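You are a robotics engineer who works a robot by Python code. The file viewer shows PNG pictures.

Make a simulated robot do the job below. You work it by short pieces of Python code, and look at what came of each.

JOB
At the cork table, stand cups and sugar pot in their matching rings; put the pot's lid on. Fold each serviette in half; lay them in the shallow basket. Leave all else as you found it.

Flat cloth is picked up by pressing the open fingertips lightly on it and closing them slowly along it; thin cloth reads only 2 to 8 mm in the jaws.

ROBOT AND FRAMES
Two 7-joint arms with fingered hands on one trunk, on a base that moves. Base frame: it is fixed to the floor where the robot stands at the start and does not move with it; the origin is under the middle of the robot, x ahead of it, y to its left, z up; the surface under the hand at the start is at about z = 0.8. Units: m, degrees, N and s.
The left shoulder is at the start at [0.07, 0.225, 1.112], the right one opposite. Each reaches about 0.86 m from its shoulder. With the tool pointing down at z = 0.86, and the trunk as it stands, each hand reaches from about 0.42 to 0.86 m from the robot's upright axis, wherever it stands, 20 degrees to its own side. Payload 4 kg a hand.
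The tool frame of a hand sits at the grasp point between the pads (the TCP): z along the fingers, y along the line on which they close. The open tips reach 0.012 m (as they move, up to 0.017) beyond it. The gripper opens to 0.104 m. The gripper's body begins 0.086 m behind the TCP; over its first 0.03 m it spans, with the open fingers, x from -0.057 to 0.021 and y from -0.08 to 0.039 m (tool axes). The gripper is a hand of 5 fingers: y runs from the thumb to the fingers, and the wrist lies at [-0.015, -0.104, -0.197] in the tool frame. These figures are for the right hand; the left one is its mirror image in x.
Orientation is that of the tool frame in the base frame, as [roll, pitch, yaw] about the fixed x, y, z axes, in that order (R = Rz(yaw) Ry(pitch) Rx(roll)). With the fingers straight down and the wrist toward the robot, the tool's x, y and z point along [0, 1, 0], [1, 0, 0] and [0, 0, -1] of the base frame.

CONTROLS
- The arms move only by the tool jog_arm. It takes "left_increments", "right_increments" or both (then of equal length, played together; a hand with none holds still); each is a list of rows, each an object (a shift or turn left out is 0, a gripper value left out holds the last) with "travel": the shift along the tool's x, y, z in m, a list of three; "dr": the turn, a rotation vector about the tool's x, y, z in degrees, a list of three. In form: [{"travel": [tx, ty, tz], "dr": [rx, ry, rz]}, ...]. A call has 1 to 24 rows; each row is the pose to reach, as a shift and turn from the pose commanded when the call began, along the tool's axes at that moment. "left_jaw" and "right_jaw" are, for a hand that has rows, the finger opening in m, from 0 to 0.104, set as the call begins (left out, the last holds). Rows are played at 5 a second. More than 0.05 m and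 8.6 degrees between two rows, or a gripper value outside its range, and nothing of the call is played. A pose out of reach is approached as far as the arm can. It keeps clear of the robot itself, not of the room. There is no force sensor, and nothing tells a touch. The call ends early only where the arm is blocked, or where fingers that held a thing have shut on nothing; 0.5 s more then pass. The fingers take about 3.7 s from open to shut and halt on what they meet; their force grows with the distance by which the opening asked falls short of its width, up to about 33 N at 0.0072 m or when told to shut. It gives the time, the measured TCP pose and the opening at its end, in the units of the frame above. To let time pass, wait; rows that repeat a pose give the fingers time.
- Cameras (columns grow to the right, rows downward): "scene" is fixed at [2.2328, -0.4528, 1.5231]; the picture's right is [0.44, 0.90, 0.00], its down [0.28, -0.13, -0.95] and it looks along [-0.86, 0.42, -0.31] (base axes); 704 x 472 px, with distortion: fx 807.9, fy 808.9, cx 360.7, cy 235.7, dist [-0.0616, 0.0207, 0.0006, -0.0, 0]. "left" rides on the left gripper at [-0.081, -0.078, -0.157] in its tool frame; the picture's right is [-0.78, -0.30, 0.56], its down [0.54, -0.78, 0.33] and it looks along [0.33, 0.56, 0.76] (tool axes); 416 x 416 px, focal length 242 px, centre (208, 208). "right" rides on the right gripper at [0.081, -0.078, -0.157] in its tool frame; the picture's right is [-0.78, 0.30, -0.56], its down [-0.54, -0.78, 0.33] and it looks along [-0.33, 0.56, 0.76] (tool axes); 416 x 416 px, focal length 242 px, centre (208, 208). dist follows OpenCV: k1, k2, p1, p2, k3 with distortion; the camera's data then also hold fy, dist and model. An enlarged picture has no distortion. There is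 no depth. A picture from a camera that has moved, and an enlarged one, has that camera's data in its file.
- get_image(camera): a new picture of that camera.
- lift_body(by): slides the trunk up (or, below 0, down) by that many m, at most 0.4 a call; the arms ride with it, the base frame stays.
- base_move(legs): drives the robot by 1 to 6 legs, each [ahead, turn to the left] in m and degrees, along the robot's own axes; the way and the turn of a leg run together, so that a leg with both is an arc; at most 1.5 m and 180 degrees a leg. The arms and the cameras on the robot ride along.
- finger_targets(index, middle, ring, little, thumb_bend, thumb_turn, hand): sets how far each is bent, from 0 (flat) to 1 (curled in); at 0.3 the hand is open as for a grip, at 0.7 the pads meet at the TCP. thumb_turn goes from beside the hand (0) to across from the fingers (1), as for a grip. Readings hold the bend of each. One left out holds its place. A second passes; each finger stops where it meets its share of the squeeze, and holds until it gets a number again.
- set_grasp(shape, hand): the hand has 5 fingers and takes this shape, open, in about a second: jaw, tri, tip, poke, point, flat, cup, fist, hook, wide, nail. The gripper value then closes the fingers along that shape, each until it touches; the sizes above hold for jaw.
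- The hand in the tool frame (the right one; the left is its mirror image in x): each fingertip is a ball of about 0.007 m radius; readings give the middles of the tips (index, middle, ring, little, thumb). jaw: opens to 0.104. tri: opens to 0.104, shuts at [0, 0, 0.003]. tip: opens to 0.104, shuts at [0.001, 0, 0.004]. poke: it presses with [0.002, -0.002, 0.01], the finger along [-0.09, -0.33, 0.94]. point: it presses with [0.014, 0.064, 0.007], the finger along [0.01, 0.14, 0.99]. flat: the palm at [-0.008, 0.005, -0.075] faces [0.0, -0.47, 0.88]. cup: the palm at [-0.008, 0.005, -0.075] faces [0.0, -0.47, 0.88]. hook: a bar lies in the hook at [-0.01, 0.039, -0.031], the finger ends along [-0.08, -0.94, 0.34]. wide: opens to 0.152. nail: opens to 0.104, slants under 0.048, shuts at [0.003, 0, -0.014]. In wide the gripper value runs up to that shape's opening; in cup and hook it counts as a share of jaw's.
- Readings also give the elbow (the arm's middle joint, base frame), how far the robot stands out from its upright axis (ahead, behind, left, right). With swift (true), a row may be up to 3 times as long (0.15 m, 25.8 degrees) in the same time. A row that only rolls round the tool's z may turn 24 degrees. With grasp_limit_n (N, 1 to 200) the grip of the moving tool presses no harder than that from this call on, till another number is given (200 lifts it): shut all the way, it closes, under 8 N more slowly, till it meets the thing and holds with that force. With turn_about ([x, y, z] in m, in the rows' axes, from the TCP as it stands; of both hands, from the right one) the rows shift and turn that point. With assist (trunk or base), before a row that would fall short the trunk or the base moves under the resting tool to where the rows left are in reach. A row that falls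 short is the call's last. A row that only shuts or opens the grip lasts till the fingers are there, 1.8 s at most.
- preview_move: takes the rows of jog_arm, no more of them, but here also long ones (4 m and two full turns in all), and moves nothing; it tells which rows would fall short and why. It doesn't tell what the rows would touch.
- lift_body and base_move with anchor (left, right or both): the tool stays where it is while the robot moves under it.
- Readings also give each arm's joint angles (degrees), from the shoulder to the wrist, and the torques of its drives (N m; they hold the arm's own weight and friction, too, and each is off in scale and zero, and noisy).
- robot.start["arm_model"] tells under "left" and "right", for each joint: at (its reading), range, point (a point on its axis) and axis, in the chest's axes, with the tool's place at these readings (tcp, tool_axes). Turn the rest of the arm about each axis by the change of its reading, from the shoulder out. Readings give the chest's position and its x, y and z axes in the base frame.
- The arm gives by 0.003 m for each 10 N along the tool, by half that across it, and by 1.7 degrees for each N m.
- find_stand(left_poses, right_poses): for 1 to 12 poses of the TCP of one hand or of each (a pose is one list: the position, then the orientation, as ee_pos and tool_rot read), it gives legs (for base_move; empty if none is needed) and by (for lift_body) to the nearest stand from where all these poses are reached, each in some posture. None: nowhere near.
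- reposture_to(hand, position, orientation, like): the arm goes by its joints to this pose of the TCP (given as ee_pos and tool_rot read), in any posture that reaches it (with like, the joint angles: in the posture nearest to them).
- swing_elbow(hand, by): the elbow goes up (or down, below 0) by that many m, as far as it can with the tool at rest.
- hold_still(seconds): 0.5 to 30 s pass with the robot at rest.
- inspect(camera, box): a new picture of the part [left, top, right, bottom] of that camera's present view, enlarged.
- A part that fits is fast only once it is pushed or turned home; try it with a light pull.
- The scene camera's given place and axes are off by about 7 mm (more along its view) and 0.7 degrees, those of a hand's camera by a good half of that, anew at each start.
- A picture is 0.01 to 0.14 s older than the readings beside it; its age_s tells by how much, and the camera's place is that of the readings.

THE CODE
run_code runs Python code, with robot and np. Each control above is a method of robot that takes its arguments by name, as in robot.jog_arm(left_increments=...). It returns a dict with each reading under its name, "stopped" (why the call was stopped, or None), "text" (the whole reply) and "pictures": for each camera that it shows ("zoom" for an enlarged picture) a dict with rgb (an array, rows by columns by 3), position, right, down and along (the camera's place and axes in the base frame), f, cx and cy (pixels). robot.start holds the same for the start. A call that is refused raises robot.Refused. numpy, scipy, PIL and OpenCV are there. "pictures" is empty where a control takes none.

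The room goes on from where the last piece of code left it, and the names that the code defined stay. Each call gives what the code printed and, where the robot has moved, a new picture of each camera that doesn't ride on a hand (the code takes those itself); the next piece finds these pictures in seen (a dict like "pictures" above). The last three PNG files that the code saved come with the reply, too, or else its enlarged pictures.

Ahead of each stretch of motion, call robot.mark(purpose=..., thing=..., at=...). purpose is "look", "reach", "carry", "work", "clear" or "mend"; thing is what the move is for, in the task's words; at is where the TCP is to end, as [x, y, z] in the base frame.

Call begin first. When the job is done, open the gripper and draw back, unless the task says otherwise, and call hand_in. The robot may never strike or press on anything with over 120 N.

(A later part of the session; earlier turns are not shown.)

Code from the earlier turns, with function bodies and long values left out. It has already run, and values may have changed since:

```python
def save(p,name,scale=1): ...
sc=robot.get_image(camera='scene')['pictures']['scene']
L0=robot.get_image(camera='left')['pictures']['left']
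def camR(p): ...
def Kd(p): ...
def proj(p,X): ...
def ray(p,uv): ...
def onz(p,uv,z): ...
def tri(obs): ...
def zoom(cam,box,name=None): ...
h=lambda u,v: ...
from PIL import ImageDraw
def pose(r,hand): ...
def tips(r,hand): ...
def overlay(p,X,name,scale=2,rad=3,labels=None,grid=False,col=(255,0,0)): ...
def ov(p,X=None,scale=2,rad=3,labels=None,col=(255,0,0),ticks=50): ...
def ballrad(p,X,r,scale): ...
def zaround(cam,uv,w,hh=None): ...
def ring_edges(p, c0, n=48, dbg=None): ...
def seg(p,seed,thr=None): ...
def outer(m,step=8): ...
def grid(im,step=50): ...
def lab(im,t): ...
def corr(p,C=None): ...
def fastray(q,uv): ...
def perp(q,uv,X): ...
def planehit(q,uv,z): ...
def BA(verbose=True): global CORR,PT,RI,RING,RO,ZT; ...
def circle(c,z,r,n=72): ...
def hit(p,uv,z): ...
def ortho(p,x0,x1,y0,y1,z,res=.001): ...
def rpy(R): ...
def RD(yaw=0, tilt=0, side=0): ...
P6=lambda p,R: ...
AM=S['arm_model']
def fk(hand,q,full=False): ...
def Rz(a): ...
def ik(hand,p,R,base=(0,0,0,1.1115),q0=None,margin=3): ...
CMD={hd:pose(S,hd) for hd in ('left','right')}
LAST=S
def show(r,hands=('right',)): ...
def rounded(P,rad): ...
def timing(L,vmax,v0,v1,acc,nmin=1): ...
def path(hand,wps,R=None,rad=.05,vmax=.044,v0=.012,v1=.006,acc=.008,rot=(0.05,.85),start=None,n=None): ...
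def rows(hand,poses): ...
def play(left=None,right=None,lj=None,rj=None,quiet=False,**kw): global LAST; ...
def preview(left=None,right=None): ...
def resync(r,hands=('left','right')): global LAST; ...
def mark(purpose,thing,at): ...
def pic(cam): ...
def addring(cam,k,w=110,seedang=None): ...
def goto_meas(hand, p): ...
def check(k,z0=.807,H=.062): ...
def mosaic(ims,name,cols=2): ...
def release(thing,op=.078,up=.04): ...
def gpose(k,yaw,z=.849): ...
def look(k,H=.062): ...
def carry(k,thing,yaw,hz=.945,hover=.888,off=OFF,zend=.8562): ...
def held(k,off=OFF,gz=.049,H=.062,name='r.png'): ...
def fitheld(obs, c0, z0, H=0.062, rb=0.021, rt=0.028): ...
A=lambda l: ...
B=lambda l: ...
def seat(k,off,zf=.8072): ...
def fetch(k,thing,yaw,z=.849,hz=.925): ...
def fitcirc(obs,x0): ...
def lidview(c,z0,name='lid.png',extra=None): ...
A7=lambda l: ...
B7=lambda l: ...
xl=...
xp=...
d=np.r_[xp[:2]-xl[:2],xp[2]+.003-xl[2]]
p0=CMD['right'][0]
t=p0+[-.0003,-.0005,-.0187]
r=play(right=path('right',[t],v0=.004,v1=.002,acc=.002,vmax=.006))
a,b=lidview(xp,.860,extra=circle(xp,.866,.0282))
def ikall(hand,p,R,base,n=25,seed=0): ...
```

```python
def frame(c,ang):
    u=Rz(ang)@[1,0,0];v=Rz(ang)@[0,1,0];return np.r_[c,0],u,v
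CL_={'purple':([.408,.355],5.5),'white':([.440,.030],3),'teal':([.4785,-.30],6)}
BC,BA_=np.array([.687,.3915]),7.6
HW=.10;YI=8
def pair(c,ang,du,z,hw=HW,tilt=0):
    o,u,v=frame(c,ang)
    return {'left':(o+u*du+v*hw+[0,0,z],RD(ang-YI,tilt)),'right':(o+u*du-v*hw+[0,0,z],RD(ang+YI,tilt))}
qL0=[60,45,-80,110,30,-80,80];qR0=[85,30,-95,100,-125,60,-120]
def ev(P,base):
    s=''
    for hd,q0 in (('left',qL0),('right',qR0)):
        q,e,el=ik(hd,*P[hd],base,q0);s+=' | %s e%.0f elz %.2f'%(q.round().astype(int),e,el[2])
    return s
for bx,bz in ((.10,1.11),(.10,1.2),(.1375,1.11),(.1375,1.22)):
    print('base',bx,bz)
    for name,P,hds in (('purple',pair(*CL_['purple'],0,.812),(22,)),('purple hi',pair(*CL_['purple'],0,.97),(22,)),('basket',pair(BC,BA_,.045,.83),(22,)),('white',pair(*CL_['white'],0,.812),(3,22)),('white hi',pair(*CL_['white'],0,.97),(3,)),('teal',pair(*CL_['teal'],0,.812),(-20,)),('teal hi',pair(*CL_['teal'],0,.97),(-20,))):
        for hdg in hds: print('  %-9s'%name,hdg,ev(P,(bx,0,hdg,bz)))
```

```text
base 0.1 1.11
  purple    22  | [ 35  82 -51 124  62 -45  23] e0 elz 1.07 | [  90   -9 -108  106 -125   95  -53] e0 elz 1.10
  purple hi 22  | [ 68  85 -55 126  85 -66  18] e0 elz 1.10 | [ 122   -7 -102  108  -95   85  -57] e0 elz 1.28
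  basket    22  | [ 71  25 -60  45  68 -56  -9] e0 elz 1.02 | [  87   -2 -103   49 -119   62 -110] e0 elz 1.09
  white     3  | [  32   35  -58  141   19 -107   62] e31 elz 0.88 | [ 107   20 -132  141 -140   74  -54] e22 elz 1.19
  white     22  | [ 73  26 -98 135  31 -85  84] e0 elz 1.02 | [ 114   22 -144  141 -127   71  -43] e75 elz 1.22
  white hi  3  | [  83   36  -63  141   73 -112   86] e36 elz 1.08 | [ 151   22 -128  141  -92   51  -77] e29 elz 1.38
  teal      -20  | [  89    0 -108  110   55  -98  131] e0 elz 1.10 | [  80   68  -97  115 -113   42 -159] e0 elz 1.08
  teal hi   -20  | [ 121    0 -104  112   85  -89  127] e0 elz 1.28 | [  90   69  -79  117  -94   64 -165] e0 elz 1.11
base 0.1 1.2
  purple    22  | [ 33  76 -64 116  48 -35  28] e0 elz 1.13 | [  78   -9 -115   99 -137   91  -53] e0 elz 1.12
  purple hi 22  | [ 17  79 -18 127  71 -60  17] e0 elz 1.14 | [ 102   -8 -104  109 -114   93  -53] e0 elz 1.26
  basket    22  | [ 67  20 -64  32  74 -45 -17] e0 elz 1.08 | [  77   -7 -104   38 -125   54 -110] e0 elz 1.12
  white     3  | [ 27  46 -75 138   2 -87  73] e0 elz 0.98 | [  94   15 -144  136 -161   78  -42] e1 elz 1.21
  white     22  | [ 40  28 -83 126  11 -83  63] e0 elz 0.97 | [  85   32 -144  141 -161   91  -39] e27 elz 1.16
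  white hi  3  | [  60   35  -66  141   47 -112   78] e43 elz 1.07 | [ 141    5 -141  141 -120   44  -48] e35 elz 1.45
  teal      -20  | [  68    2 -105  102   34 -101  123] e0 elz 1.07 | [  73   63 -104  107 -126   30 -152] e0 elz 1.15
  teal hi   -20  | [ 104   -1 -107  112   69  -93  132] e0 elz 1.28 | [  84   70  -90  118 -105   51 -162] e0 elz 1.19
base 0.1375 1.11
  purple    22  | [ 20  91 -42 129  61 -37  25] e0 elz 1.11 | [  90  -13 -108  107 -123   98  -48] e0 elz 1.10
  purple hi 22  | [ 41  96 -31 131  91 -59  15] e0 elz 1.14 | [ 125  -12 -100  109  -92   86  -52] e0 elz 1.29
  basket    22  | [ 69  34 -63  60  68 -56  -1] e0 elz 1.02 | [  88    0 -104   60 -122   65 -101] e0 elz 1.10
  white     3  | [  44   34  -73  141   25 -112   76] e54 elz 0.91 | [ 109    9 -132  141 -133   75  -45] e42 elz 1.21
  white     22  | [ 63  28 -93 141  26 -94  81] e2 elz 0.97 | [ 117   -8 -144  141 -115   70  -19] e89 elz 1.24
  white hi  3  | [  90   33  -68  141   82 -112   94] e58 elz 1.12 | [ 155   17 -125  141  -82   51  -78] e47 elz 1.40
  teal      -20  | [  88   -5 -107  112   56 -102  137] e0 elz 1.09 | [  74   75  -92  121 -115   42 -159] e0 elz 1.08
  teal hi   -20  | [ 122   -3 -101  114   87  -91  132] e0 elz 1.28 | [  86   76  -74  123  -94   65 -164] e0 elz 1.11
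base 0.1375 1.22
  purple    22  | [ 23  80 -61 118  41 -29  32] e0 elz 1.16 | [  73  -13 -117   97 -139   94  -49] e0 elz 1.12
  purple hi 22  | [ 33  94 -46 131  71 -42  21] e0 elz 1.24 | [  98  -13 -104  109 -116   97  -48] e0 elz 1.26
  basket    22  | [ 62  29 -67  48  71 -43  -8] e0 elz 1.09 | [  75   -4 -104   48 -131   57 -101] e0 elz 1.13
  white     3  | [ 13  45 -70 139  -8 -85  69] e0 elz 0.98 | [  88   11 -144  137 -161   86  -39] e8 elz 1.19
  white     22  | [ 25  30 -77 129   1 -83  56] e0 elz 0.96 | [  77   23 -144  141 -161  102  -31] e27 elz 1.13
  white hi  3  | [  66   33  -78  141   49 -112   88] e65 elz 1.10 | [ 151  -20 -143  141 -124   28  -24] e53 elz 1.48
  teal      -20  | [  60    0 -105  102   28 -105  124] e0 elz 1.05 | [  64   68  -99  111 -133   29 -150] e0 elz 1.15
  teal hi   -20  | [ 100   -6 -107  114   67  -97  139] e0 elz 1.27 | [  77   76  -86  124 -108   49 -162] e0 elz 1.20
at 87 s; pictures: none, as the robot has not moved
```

```python
r=release("pot's lid",op=.036,up=.035);show(r)
zp=zaround('scene',proj(corr(sc),np.r_[RING['white'],.85])[0]+[-10,0],170);save(zp,'pot.png',1.8)
def in_base(P,base_from,base_to):
    # pose P wanted after the base has gone from base_from to base_to -> pose to take now
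    a=base_to[2]-base_from[2];M=Rz(-a)
    return {hd:(np.r_[base_from[:2],0]+M@(p-np.r_[base_to[:2],0]),M@R) for hd,(p,R) in P.items()}
B0=np.array([.138,0,-.1]);B1=np.array([.138,0,27.9])
pre=in_base(pair(*CL_['purple'],0,.90),B0,B1)
pr=path('right',[np.r_[CMD['right'][0][:2]+[-.02,0],.955],np.r_[pre['right'][0][:2]+[.05,0],.95],pre['right'][0]+[0,0,.02]],pre['right'][1],rad=.05)
pl=path('left',[pre['left'][0]+[0,0,.02]],pre['left'][1],n=len(pr))
print(len(pl),len(pr),pre['left'][0],pre['right'][0])
print(robot.preview_move(left_increments=rows('left',pl),right_increments=rows('right',pr)))
```

```text
right t 89.1 pos [0.7523 0.042  0.9179] err mm [ 0.3  0.1 -0.4] rot err [ 0.27 -0.1  -0.2 ] gap 0.0367 q [  92.   16.  -92.   84. -116.   63. -129.] elbow [0.53, -0.297, 1.12]
stopped None chest [0.1381, -0.0, 1.1119] base [0.1375, 0.0047, -0.1]
12 12 [0.5813 0.2791 0.9   ] [0.5048 0.0943 0.9   ]
{'stopped': None, 'text': 'every row is in reach\nleft fingertips at the last pose, as now bent (base frame): [[0.629, 0.244, 0.917], [0.638, 0.258, 0.916], [0.648, 0.273, 0.92], [0.653, 0.287, 0.939], [0.531, 0.309, 0.918]]\nright fingertips at the last pose, as now bent (base frame): [[0.532, 0.097, 0.916], [0.527, 0.079, 0.916], [0.492, 0.072, 0.976], [0.488, 0.06, 0.982], [0.48, 0.101, 0.917]]', 'every row is in reach': '', 'left fingertips at the last pose, as now bent (base frame)': [[0.629, 0.244, 0.917], [0.638, 0.258, 0.916], [0.648, 0.273, 0.92], [0.653, 0.287, 0.939], [0.531, 0.309, 0.918]], 'right fingertips at the last pose, as now bent (base frame)': [[0.532, 0.097, 0.916], [0.527, 0.079, 0.916], [0.492, 0.072, 0.976], [0.488, 0.06, 0.982], [0.48, 0.101, 0.917]], 'pictures': {}}
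at 89 s; pictures: scene, pot.png
```

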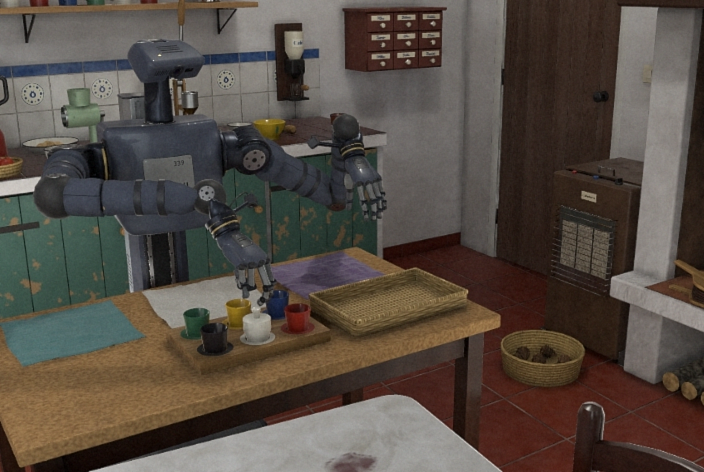

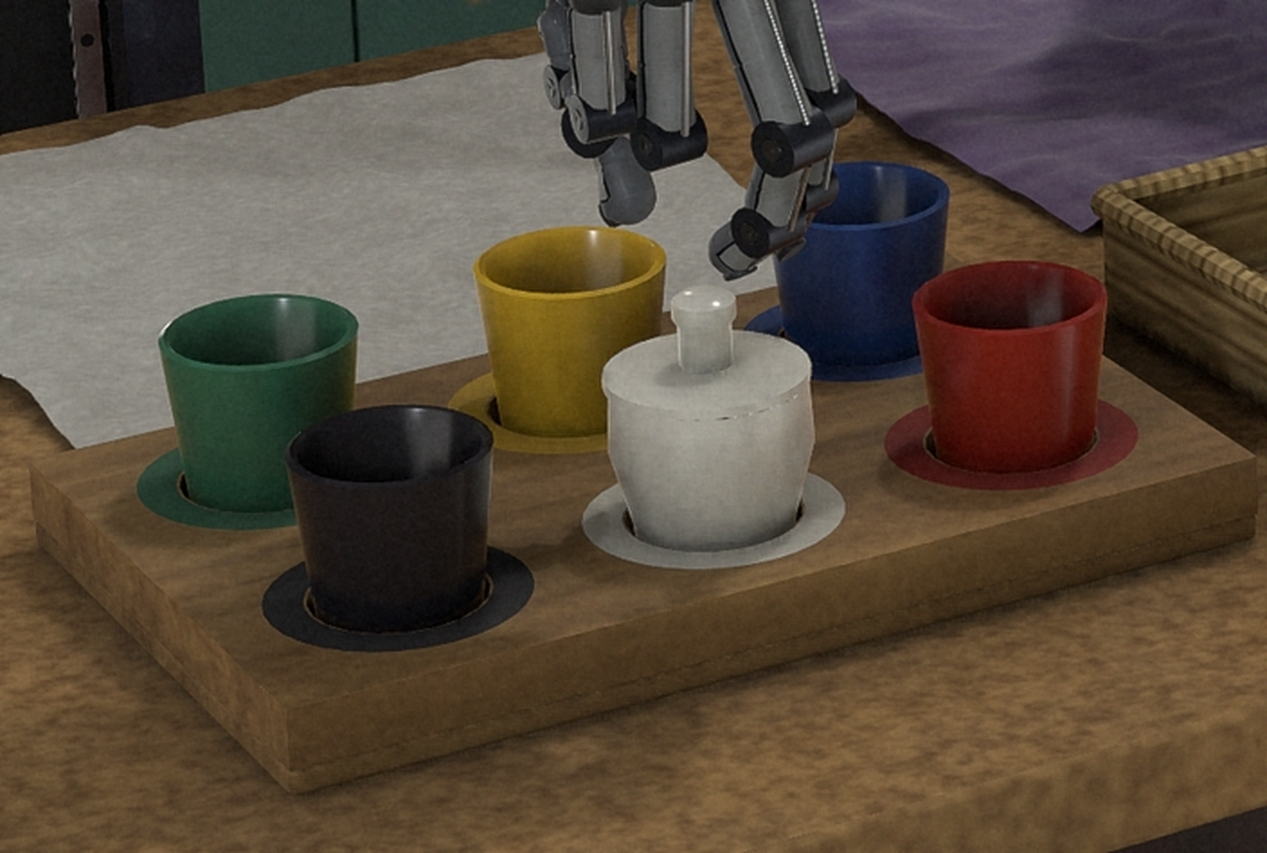

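```python
L1=pic('left')
Pp=pair(*CL_['purple'],0,.812)
mark('reach','purple serviette',Pp['right'][0])
r=robot.set_grasp(shape='tri',hand='left')
r=play(left=pl,right=pr,lj=.052,rj=.052)
if not r['stopped']:
    r=robot.base_move(legs=[[0,28]]);resync(r);show(r,('left','right'))
L2=pic('left');R6=pic('right')
mosaic([ov(L2,scale=2),ov(R6,scale=2)],'hands.png')
mosaic([ortho(p,.22,.62,.15,.56,.803,.0007) for p in (L0,L2,R6)],'ortho.png',3)
print(r['left_fingertips'],r['right_fingertips'])
```

```text
left t 92.9 pos [0.5827 0.2789 0.9196] err mm [ 1.4 -0.2 -0.4] rot err [ 0.09 -0.05  0.  ] gap 0.0515 q [-23. 109.  16. 128.  85. -37.  21.] elbow [0.271, 0.535, 1.206]
right t 92.9 pos [0.5057 0.0943 0.9202] err mm [ 0.9 -0.   0.2] rot err [-0.05 -0.19  0.3 ] gap 0.051 q [ 101.   -6.  -96.  114. -110.  105.  -48.] elbow [0.528, -0.172, 1.17]
stopped None chest [0.1382, -0.0, 1.1117] base [0.1375, 0.0047, -0.1]
left t 95.0 pos [0.3986 0.4555 0.9197] err mm [0. 0. 0.] rot err [0. 0. 0.] gap 0.0515 q [-23. 108.  16. 128.  85. -37.  21.] elbow [0.003, 0.535, 1.205]
right t 95.0 pos [0.4176 0.2559 0.9199] err mm [0. 0. 0.] rot err [0. 0. 0.] gap 0.051 q [ 100.   -6.  -96.  114. -110.  105.  -48.] elbow [0.564, 0.031, 1.17]
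stopped None chest [0.1378, 0.0004, 1.1117] base [0.1385, -0.0013, 27.8]
[[-0.0089, 0.0334, 0.0037], [0.0074, 0.0321, 0.0026], [0.0248, -0.0077, -0.0551], [0.0366, -0.0076, -0.0614], [0.0006, -0.0332, 0.0033]] [[0.0089, 0.0325, 0.0037], [-0.0091, 0.0335, 0.0042], [-0.0243, -0.0067, -0.0563], [-0.036, -0.0077, -0.0614], [-0.0004, -0.0349, 0.0033]]
at 95 s; pictures: scene, hands.png, ortho.png
```

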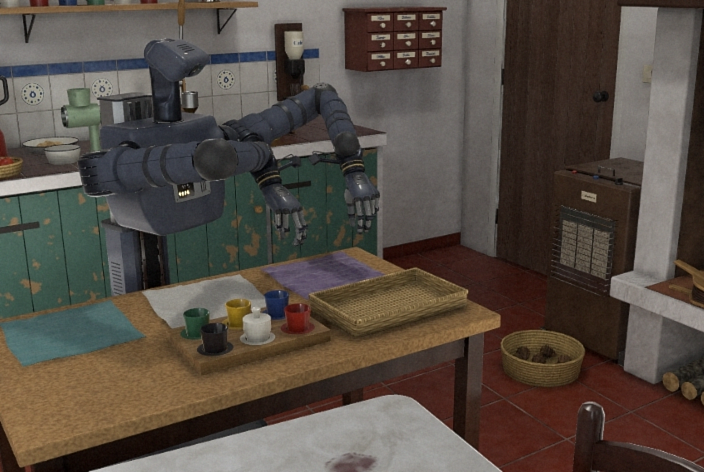

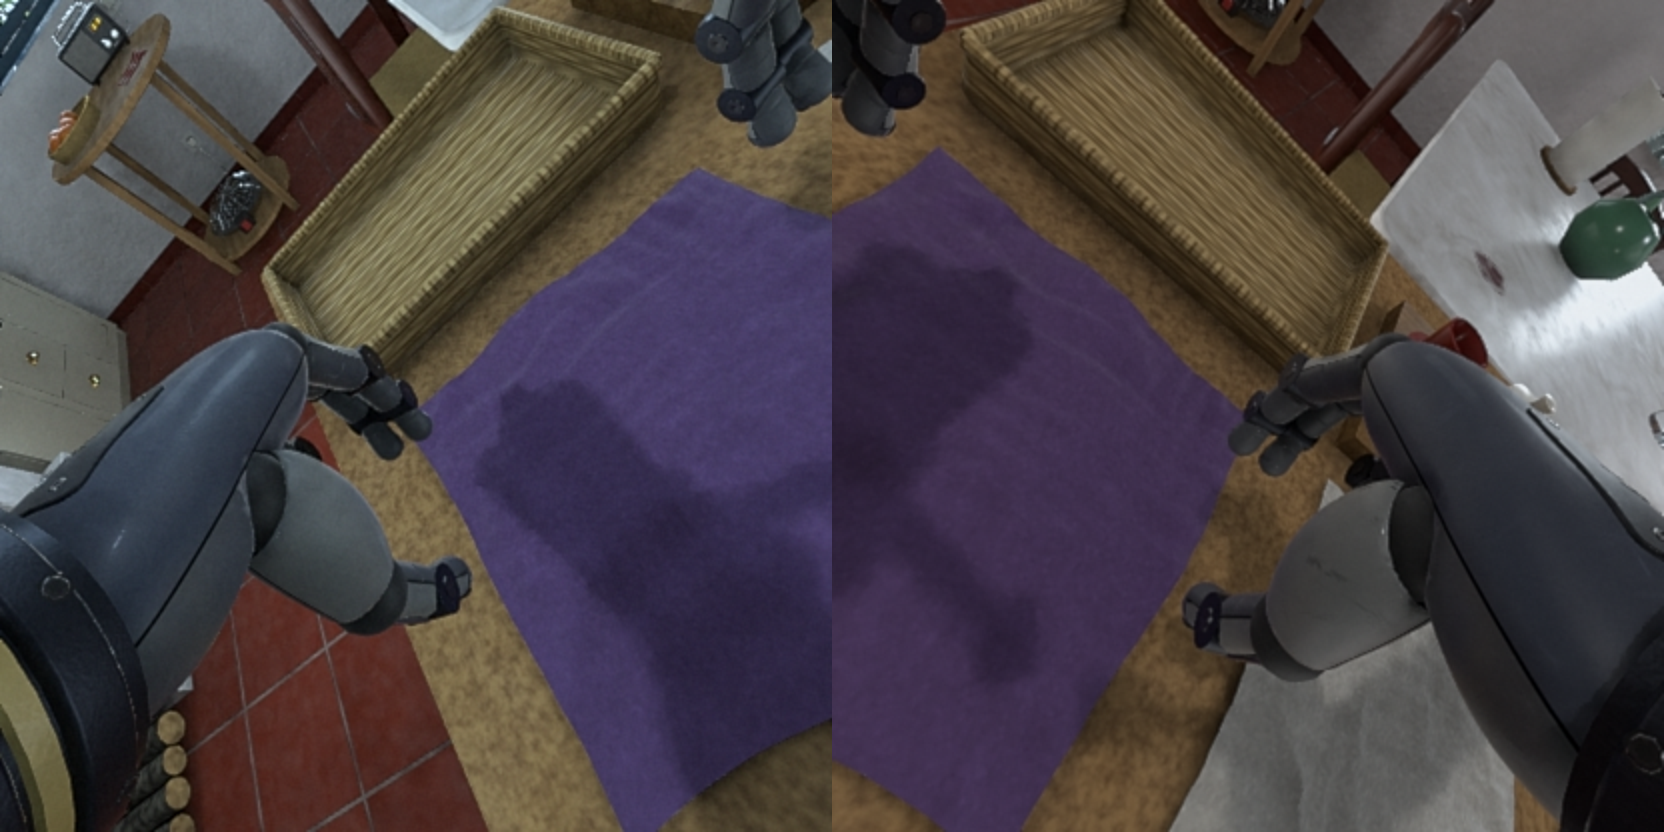

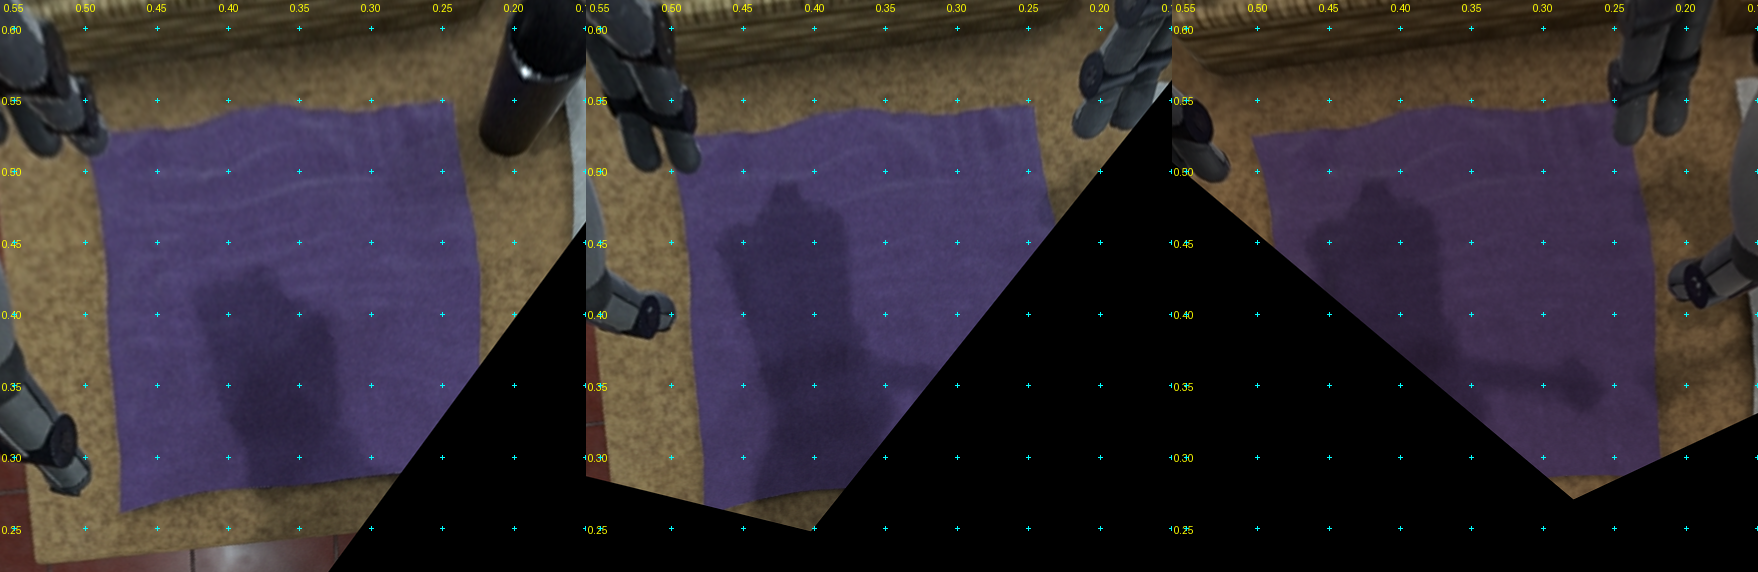

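```python
CL_['purple']=([.4055,.356],5.7)
Pp=pair(*CL_['purple'],0,.8113,tilt=1)
def both(P,via=None,**kw):
    mk=lambda hd,n=None: path(hd,([v[hd][0] for v in via] if via else [])+[P[hd][0]],P[hd][1],n=n,**kw)
    a,b=mk('left'),mk('right');n=max(len(a),len(b))
    return mk('left',n),mk('right',n)
a,b=both(Pp,v0=.01,v1=.0015,acc=.004,rot=(0,.6))
print(len(a),preview(a,b)[:200])
r=play(left=a,right=b)
for hd in ('left','right'): print(tips(r,hd)[[0,1,4]],r[hd+'_bend'],r[hd+'_joint torques'])
def views(c=None,w=200,name='hands.png',hw=150):
    a=zaround('left',(220,250),hw);b=zaround('right',(196,250),hw)
    c=(CMD['left'][0]+CMD['right'][0])/2 if c is None else c
    s=zaround('scene',proj(corr(sc),c)[0],w)
    mosaic([ov(a,scale=1.6),ov(b,scale=1.6),ov(s,scale=1.89)],name)
views()
```

```text
9 every row is in reach
left fingertips at the last pose, as now bent (base frame): [[0.428, 0.445, 0.808], [0.429, 0.462, 0.809], [0.389, 0.48, 0.866], [0.388, 0.492, 0.873], [0.363, 0.457, 0.808]]
rig
left t 97.2 pos [0.3963 0.4551 0.8118] err mm [ 0.7 -0.4  0.5] rot err [0.  0.1 0.1] gap 0.0517 q [-50. 109.  21. 126.  54. -25.  41.] elbow [0.036, 0.552, 1.17]
right t 97.2 pos [0.4159 0.2561 0.8124] err mm [ 0.5 -0.4  1.1] rot err [-0.05  0.19  0.2 ] gap 0.051 q [  76.   -5. -100.  111. -136.  112.  -53.] elbow [0.561, 0.026, 1.03]
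stopped None chest [0.138, -0.0002, 1.1121] base [0.1385, -0.0013, 27.8]
[[0.4294 0.4449 0.8086]
 [0.4287 0.4613 0.8097]
 [0.3623 0.4561 0.8077]] [0.5, 0.5, 0.95, 0.96, 0.5, 1.0] [8.15, 7.2, 5.48, -0.35, -0.19, 0.45, -0.05]
[[0.4454 0.2726 0.8092]
 [0.4507 0.2553 0.8087]
 [0.3822 0.2473 0.8086]] [0.5, 0.5, 0.95, 0.96, 0.51, 1.0] [11.56, -1.3, 5.23, 1.71, -0.48, 0.18, 0.04]
at 97 s; pictures: scene, hands.png
```

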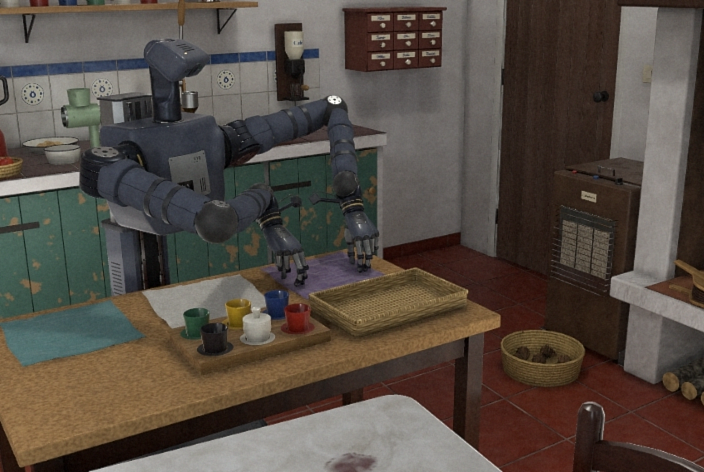

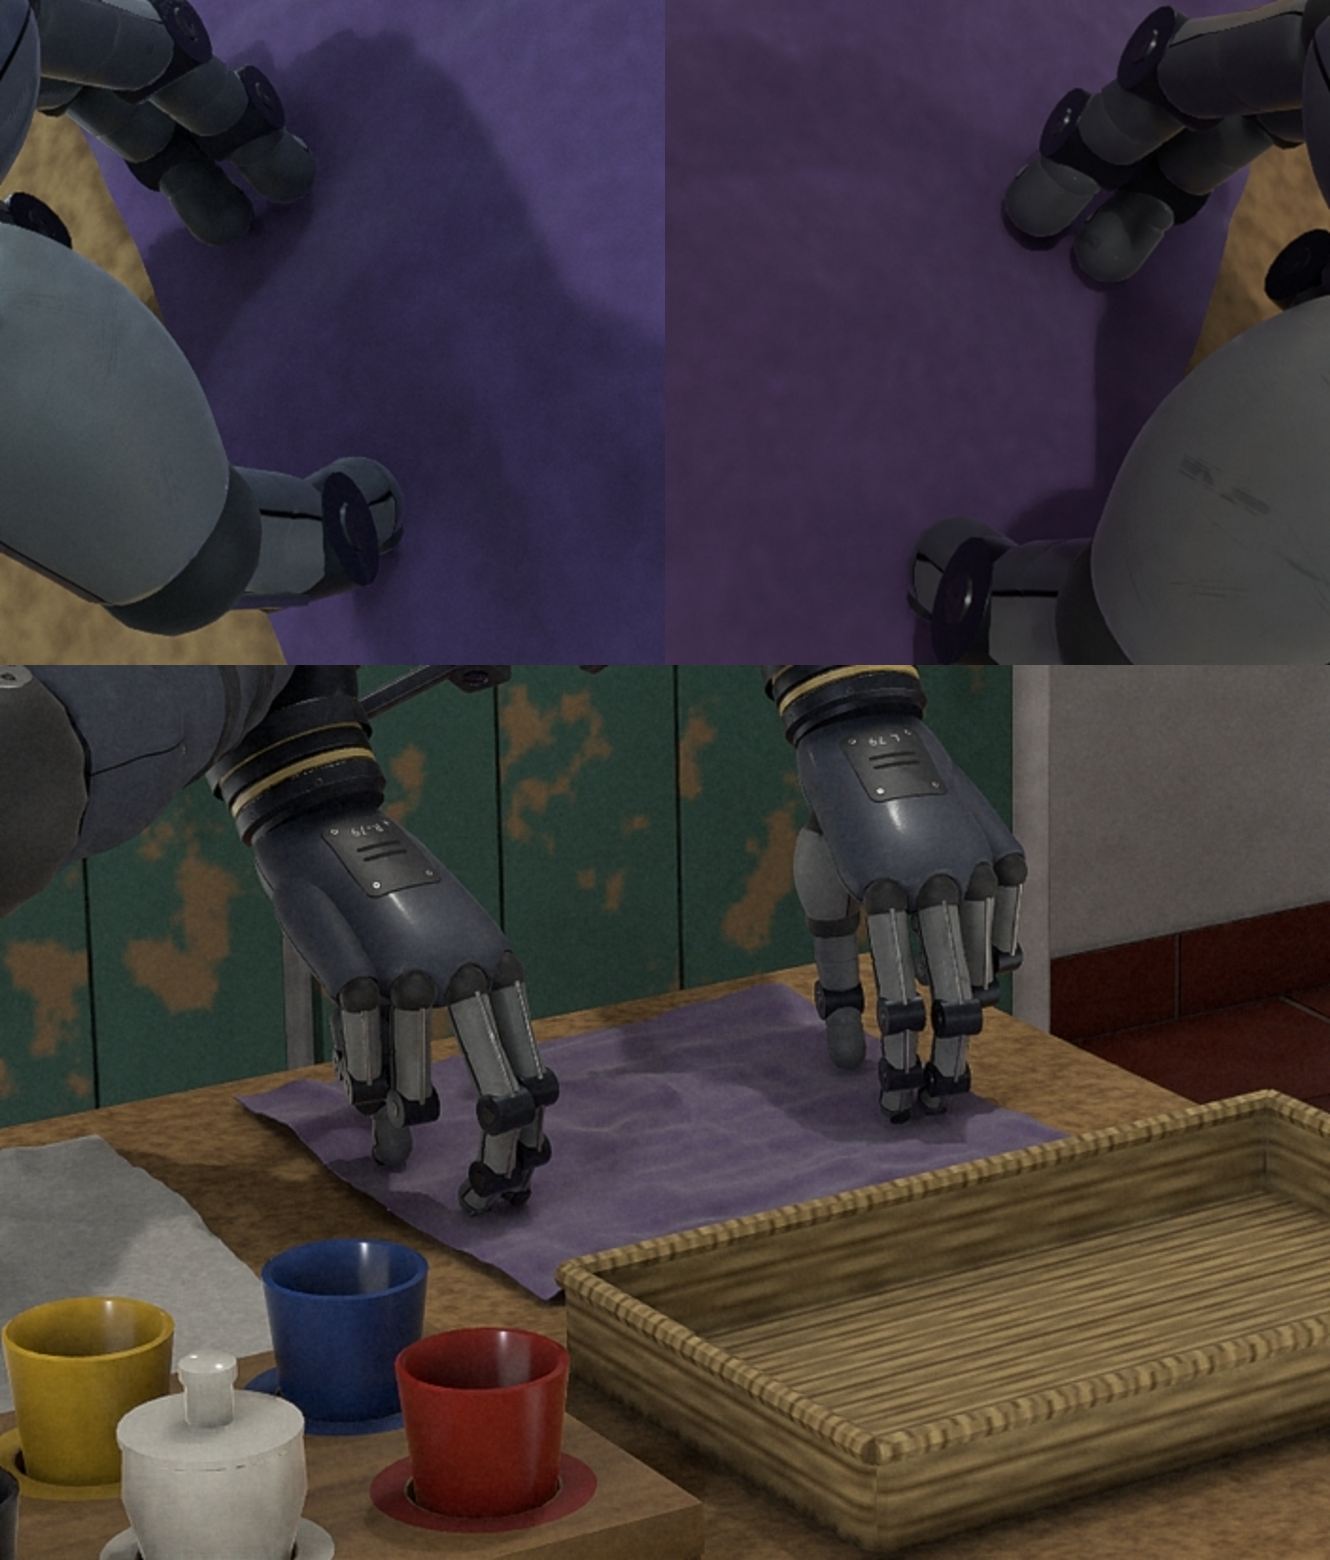

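```python
mark('work','purple serviette',CMD['right'][0])
dn=lambda hd,dz,n:[(CMD[hd][0]+[0,0,dz],CMD[hd][1])]*n
r=play(left=dn('left',-.0012,11),right=dn('right',-.0008,11),lj=0.0,rj=0.0,grasp_limit_n=20)
for hd in ('left','right'): print(np.array(r[hd+'_fingertips'])[[0,1,4]],r[hd+'_bend'],r[hd+'_joint torques'])
views()
```

```text
STOP time: 100.1
left_ee_pos: [0.3956, 0.4553, 0.81]
left_tool_rot: [179.1, 0.0, 87.8]
left_finger_gap: 0.0003
left_shape: tri
left_bend: [0.72, 0.73, 0.97, 0.99, 0.64, 1.0]
left_fingertips: [[-0.0076, -0.0022, 0.002], [0.0088, -0.0046, 0.0012], [0.025, -0.0073, -0.059], [0.0359, -0.0081, -0.0657], [0.0002, -0.0104, 0.0004]]
left_joint angles: [-50.3, 108.5, 21.5, 125.6, 53.4, -25.1, 41.4]
left_joint torques: [7.67, 6.61, 5.98, -0.22, -0.25, 0.6, 0.02]
left_elbow: [0.036, 0.552, 1.169]
right_ee_pos: [0.4158, 0.2562, 0.8105]
right_tool_rot: [179.2, 0.0, 103.9]
right_finger_gap: 0.0053
right_shape: tri
right_bend: [0.72, 0.74, 0.98, 0.99, 0.63, 1.0]
right_fingertips: [[0.0046, -0.002, 0.0023], [-0.01, -0.0026, -0.0011], [-0.0252, -0.0076, -0.0586], [-0.0355, -0.0079, -0.0647], [-0.0014, -0.01, 0.0003]]
right_joint angles: [75.9, -5.5, -100.3, 110.8, -135.6, 111.5, -52.9]
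right_joint torques: [12.36, -1.75, 6.2, 1.59, -0.78, 0.48, 0.01]
right_elbow: [0.561, 0.026, 1.029]
left joints allow a turn about the tool's z of: [10.0, -120.0]
right joints allow a turn about the tool's z of: [250.0, -100.0]
trunk travel left (down, up): [-0.607, 0.333]
robot x, y, heading: [0.1385, -0.0013, 27.8]
stands out: [0.49, 0.27, 0.61, 0.31]
chest position: [0.1379, -0.0, 1.1119]
chest axes: [[0.8842, 0.4671, 0.0001], [-0.4671, 0.8842, -0.0001], [-0.0002, 0.0001, 1.0]]
stopped in row 11 (left hand): the held thing left the tool; the commanded pose is now the measured one
left t 100.1 pos [0.3956 0.4553 0.81  ] err mm [ 0.  -0.2 -0.1] rot err [0.  0.1 0.1] gap 0.0003 q [-50. 108.  22. 126.  53. -25.  41.] elbow [0.036, 0.552, 1.169]
right t 100.1 pos [0.4158 0.2562 0.8105] err mm [ 0.4 -0.3  0. ] rot err [-0.05  0.19  0.2 ] gap 0.0053 q [  76.   -6. -100.  111. -136.  112.  -53.] elbow [0.561, 0.026, 1.029]
stopped stopped in row 11 (left hand): the held thing left the tool; the commanded pose is now the measured one chest [0.1379, -0.0, 1.1119] base [0.1385, -0.0013, 27.8]
[[-0.0076 -0.0022  0.002 ]
 [ 0.0088 -0.0046  0.0012]
 [ 0.0002 -0.0104  0.0004]] [0.72, 0.73, 0.97, 0.99, 0.64, 1.0] [7.67, 6.61, 5.98, -0.22, -0.25, 0.6, 0.02]
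[[ 0.0046 -0.002   0.0023]
 [-0.01   -0.0026 -0.0011]
 [-0.0014 -0.01    0.0003]] [0.72, 0.74, 0.98, 0.99, 0.63, 1.0] [12.36, -1.75, 6.2, 1.59, -0.78, 0.48, 0.01]
at 100 s; pictures: scene, hands.png
```

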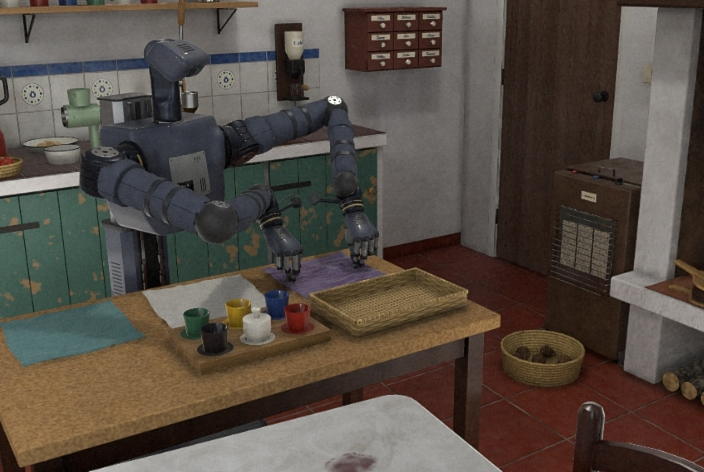

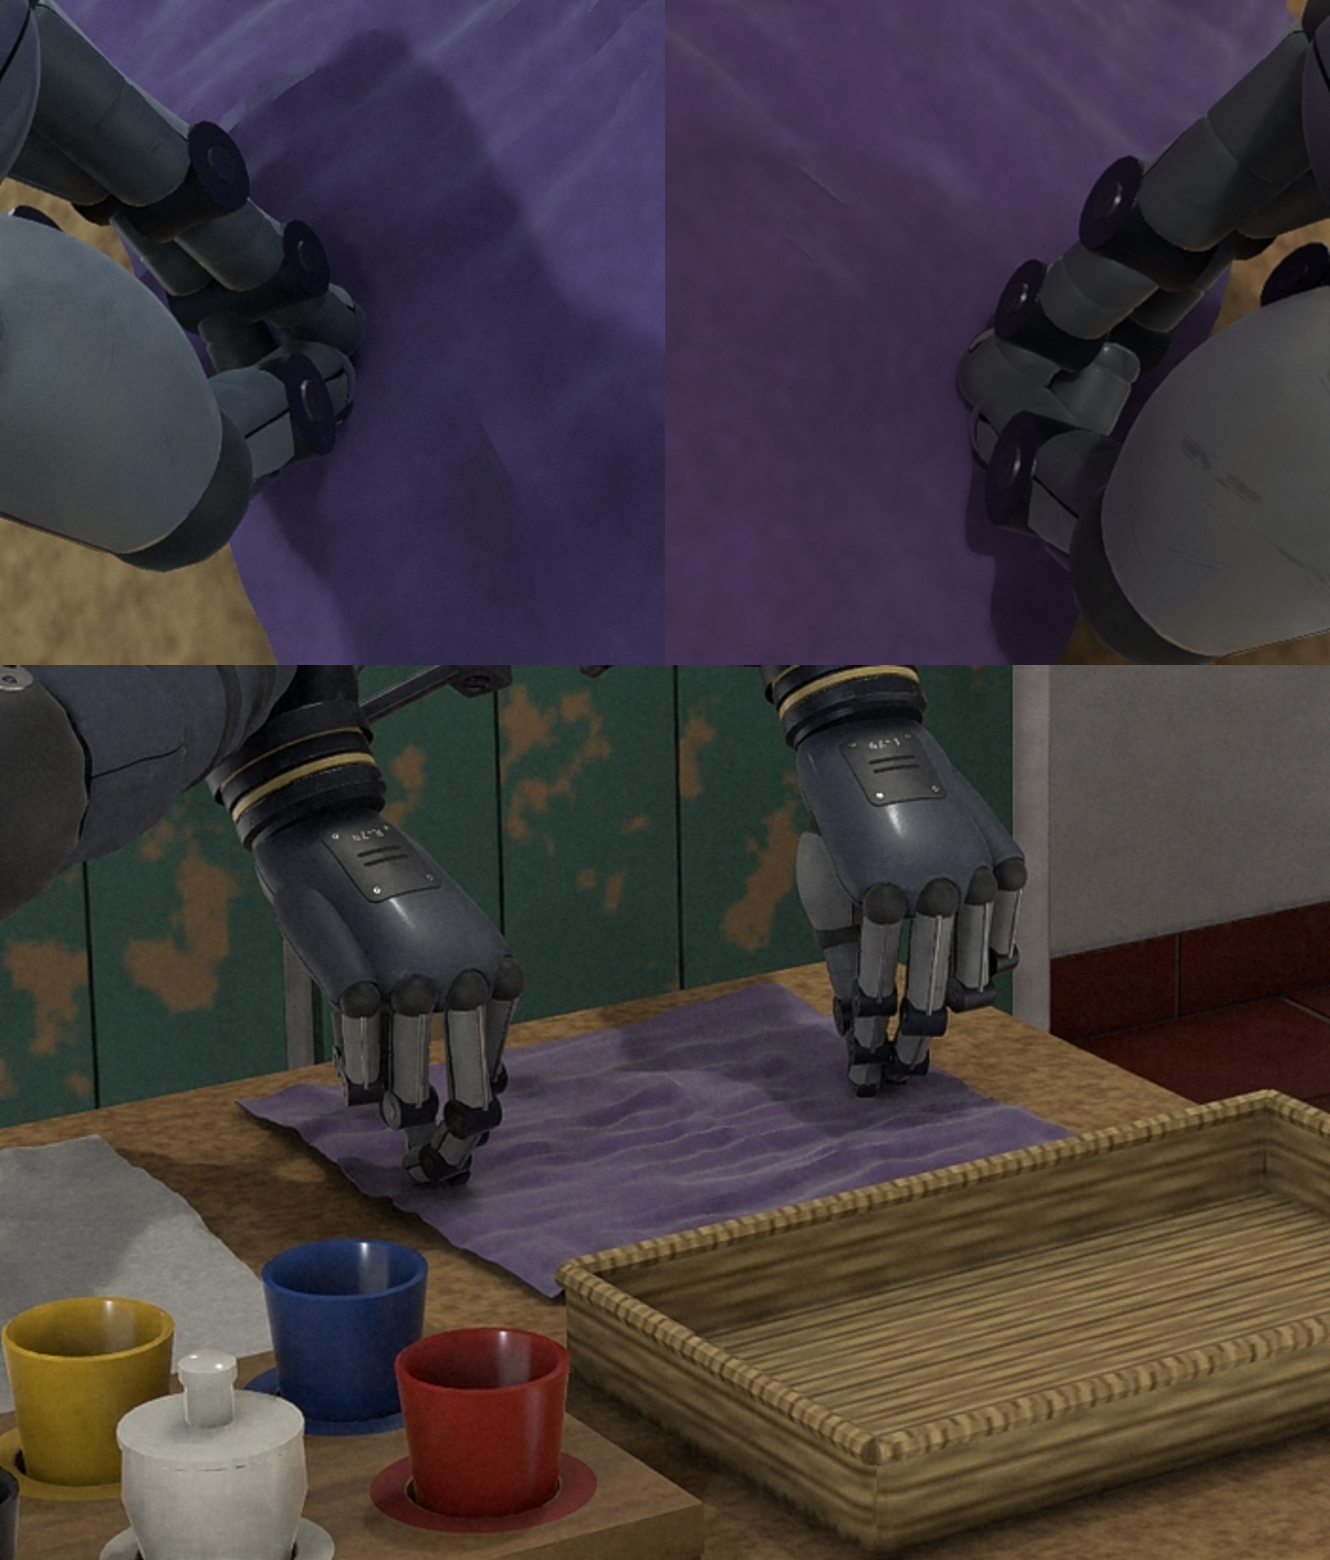

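```python
resync(LAST)
ims=[]
for hd in ('right','left'):
    T=tips(LAST,hd)[[0,1,4]]
    s=zaround('scene',proj(corr(sc),T.mean(0))[0],50);q=corr(s)
    im=ov(q,T,1.3,ballrad(q,T,.007,1.3));d=ImageDraw.Draw(im)
    for u,v in proj(q,np.c_[T[:,:2],np.full(3,.8003)])*1.3: d.line([u-6,v,u+6,v],fill=(0,255,0))
    ims.append(im)
mosaic(ims,'tips.png')
L3=pic('left');R7=pic('right')
mosaic([ortho(p,.22,.62,.15,.56,.803,.0007) for p in (L3,R7)],'ortho.png',3)
```

```text
at 100 s; pictures: tips.png, ortho.png
```

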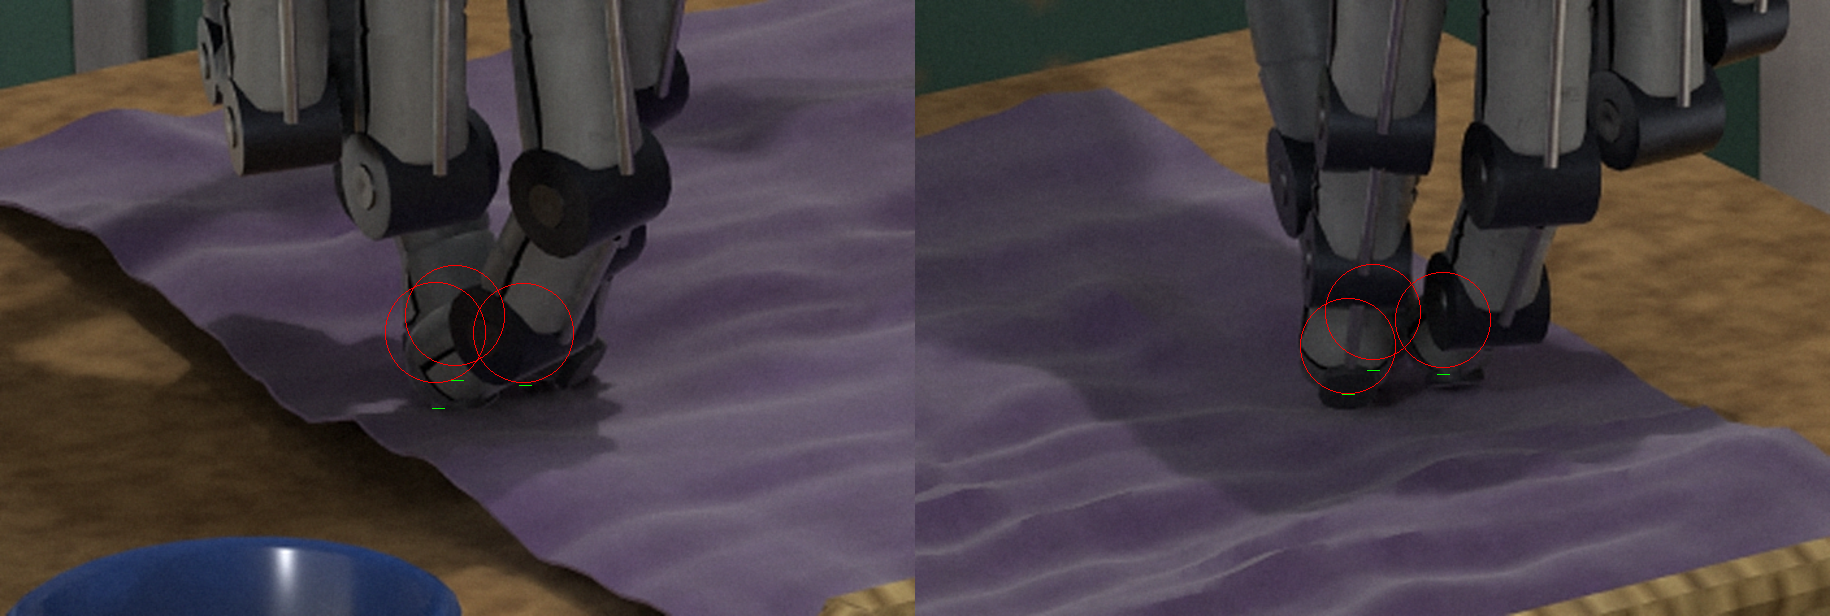

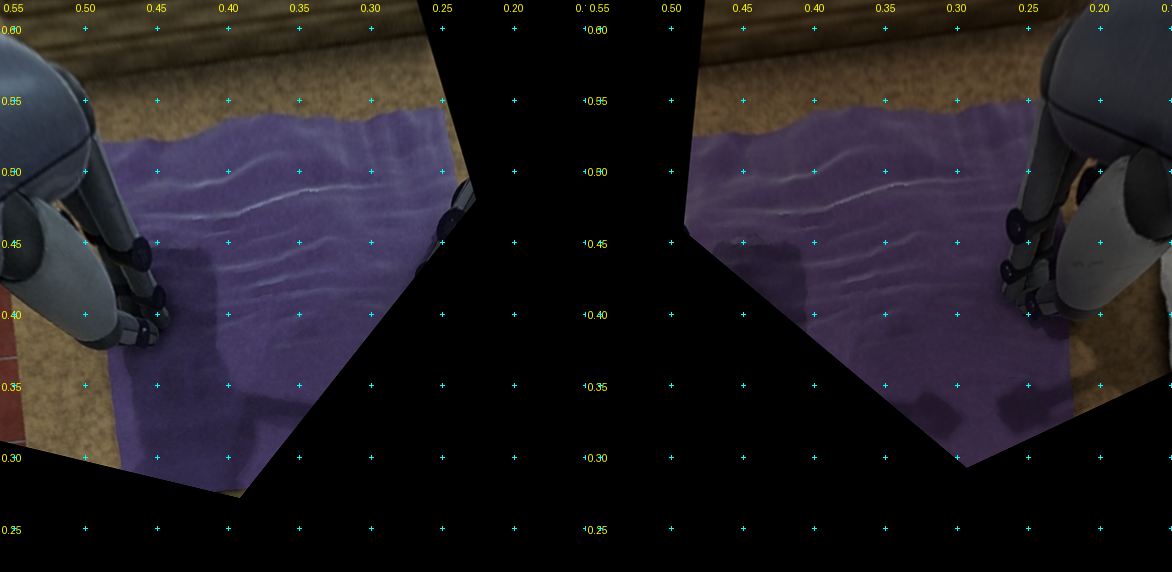

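```python
LOG=[]
def rep(r):
    LOG.append({k:v for k,v in r.items() if k!='pictures'})
    for hd in ('left','right'): print(hd,np.array(r[hd+'_fingertips'])[[0,1,4]].tolist(),r[hd+'_bend'],r[hd+'_joint torques'])
mark('mend','purple serviette',CMD['right'][0])
CL_['purple']=([.4045,.356],5.7)
Pu=pair(*CL_['purple'],0,.818,tilt=1)
r=play(left=[Pu['left']],right=[Pu['right']],quiet=True)
r=play(left=[Pu['left']],right=[Pu['right']],lj=.075,rj=.075);rep(r)
```

```text
left t 102.3 pos [0.3944 0.4556 0.8178] err mm [-0.2  0.1 -0.2] rot err [0.  0.1 0.1] gap 0.074 q [-47. 108.  20. 126.  56. -26.  39.] elbow [0.031, 0.55, 1.172]
right t 102.3 pos [0.4144 0.2564 0.818 ] err mm [-0.  -0.1  0. ] rot err [-0.02  0.1   0.2 ] gap 0.0767 q [  76.   -6. -100.  111. -135.  112.  -53.] elbow [0.56, 0.028, 1.033]
stopped None chest [0.1381, 0.0002, 1.112] base [0.1385, -0.0013, 27.8]
left [[-0.0085, 0.0449, 0.0038], [0.0093, 0.0445, 0.004], [-0.0009, -0.0452, 0.0035]] [0.41, 0.41, 0.95, 0.96, 0.42, 0.99] [8.01, 7.73, 6.01, -0.04, -0.22, 0.56, -0.02]
right [[0.008, 0.0439, 0.0039], [-0.0088, 0.0445, 0.0042], [-0.0004, -0.0453, 0.0031]] [0.41, 0.41, 0.95, 0.96, 0.4, 0.99] [12.14, -1.58, 6.37, 1.88, -0.82, 0.4, -0.03]
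at 102 s; pictures: scene
```

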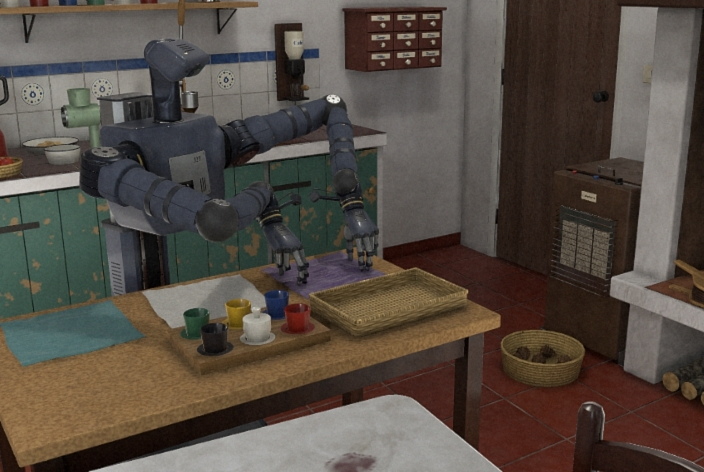

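```python
FREE=LAST
def force(r,ref,hd):
    q=r[hd+'_joint angles'];P,R,ax,pt=fk(hd,q,True)
    J=np.array([np.cross(ax[i],P-pt[i]) for i in range(7)]) # 7x3
    dt=np.array(r[hd+'_joint torques'])-ref[hd+'_joint torques']
    w=1/np.array([.3,.3,.3,.2,.08,.08,.04])
    F=np.linalg.lstsq(J*w[:,None],-dt*w,rcond=None)[0];Fz=np.linalg.lstsq(J[:,2:]*w[:,None],-dt*w,rcond=None)[0]
    return F.round(1),Fz.round(1)
Pp=pair(*CL_['purple'],0,.8078,tilt=.7)
a,b=both(Pp,v0=.004,v1=.0015,acc=.002,vmax=.004,rot=(0,.6))
r=play(left=a,right=b);rep(r)
for hd in ('left','right'): print(force(r,FREE,hd),tips(r,hd)[[0,1,4],2])
def tipview(name='tips.png',w=70):
    ims=[]
    for hd in ('right','left'):
        T=tips(LAST,hd)[[0,1,4]]
        s=zaround('scene',proj(corr(sc),T.mean(0))[0],w);ims.append(ov(s,scale=1.3))
    a=zaround('right',(196,250),150);b=zaround('left',(220,250),150)
    mosaic(ims+[ov(a,scale=1.6),ov(b,scale=1.6)],name)
tipview()
```

```text
left t 103.4 pos [0.3954 0.455  0.8112] err mm [ 0.8 -0.5  3.4] rot err [ 0.09 -0.2   0.1 ] gap 0.074 q [-50. 108.  21. 126.  53. -25.  42.] elbow [0.036, 0.552, 1.17]
right t 103.4 pos [0.4142 0.2567 0.8118] err mm [-0.2  0.2  4. ] rot err [0.27 0.17 0.2 ] gap 0.0765 q [  76.   -6. -100.  111. -135.  111.  -53.] elbow [0.56, 0.027, 1.03]
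stopped None chest [0.1376, -0.0007, 1.1122] base [0.1385, -0.0012, 27.8]
left [[-0.0085, 0.0449, 0.0038], [0.0093, 0.0445, 0.004], [-0.0004, -0.0458, 0.0027]] [0.41, 0.41, 0.95, 0.96, 0.42, 0.99] [6.47, 7.21, 3.73, 0.32, -0.07, 0.07, -0.04]
right [[0.008, 0.0439, 0.0039], [-0.0088, 0.0445, 0.0042], [-0.0001, -0.0452, 0.0031]] [0.41, 0.41, 0.95, 0.96, 0.4, 0.99] [8.89, -1.39, 3.79, 1.86, 0.37, 0.07, -0.2]
(array([ 2.2, -0.7,  3.2]), array([5.3])) [0.8081 0.8079 0.8078]
(array([2.1, 1.2, 8.1]), array([10.4])) [0.8084 0.808  0.8082]
at 103 s; pictures: scene, tips.png
```

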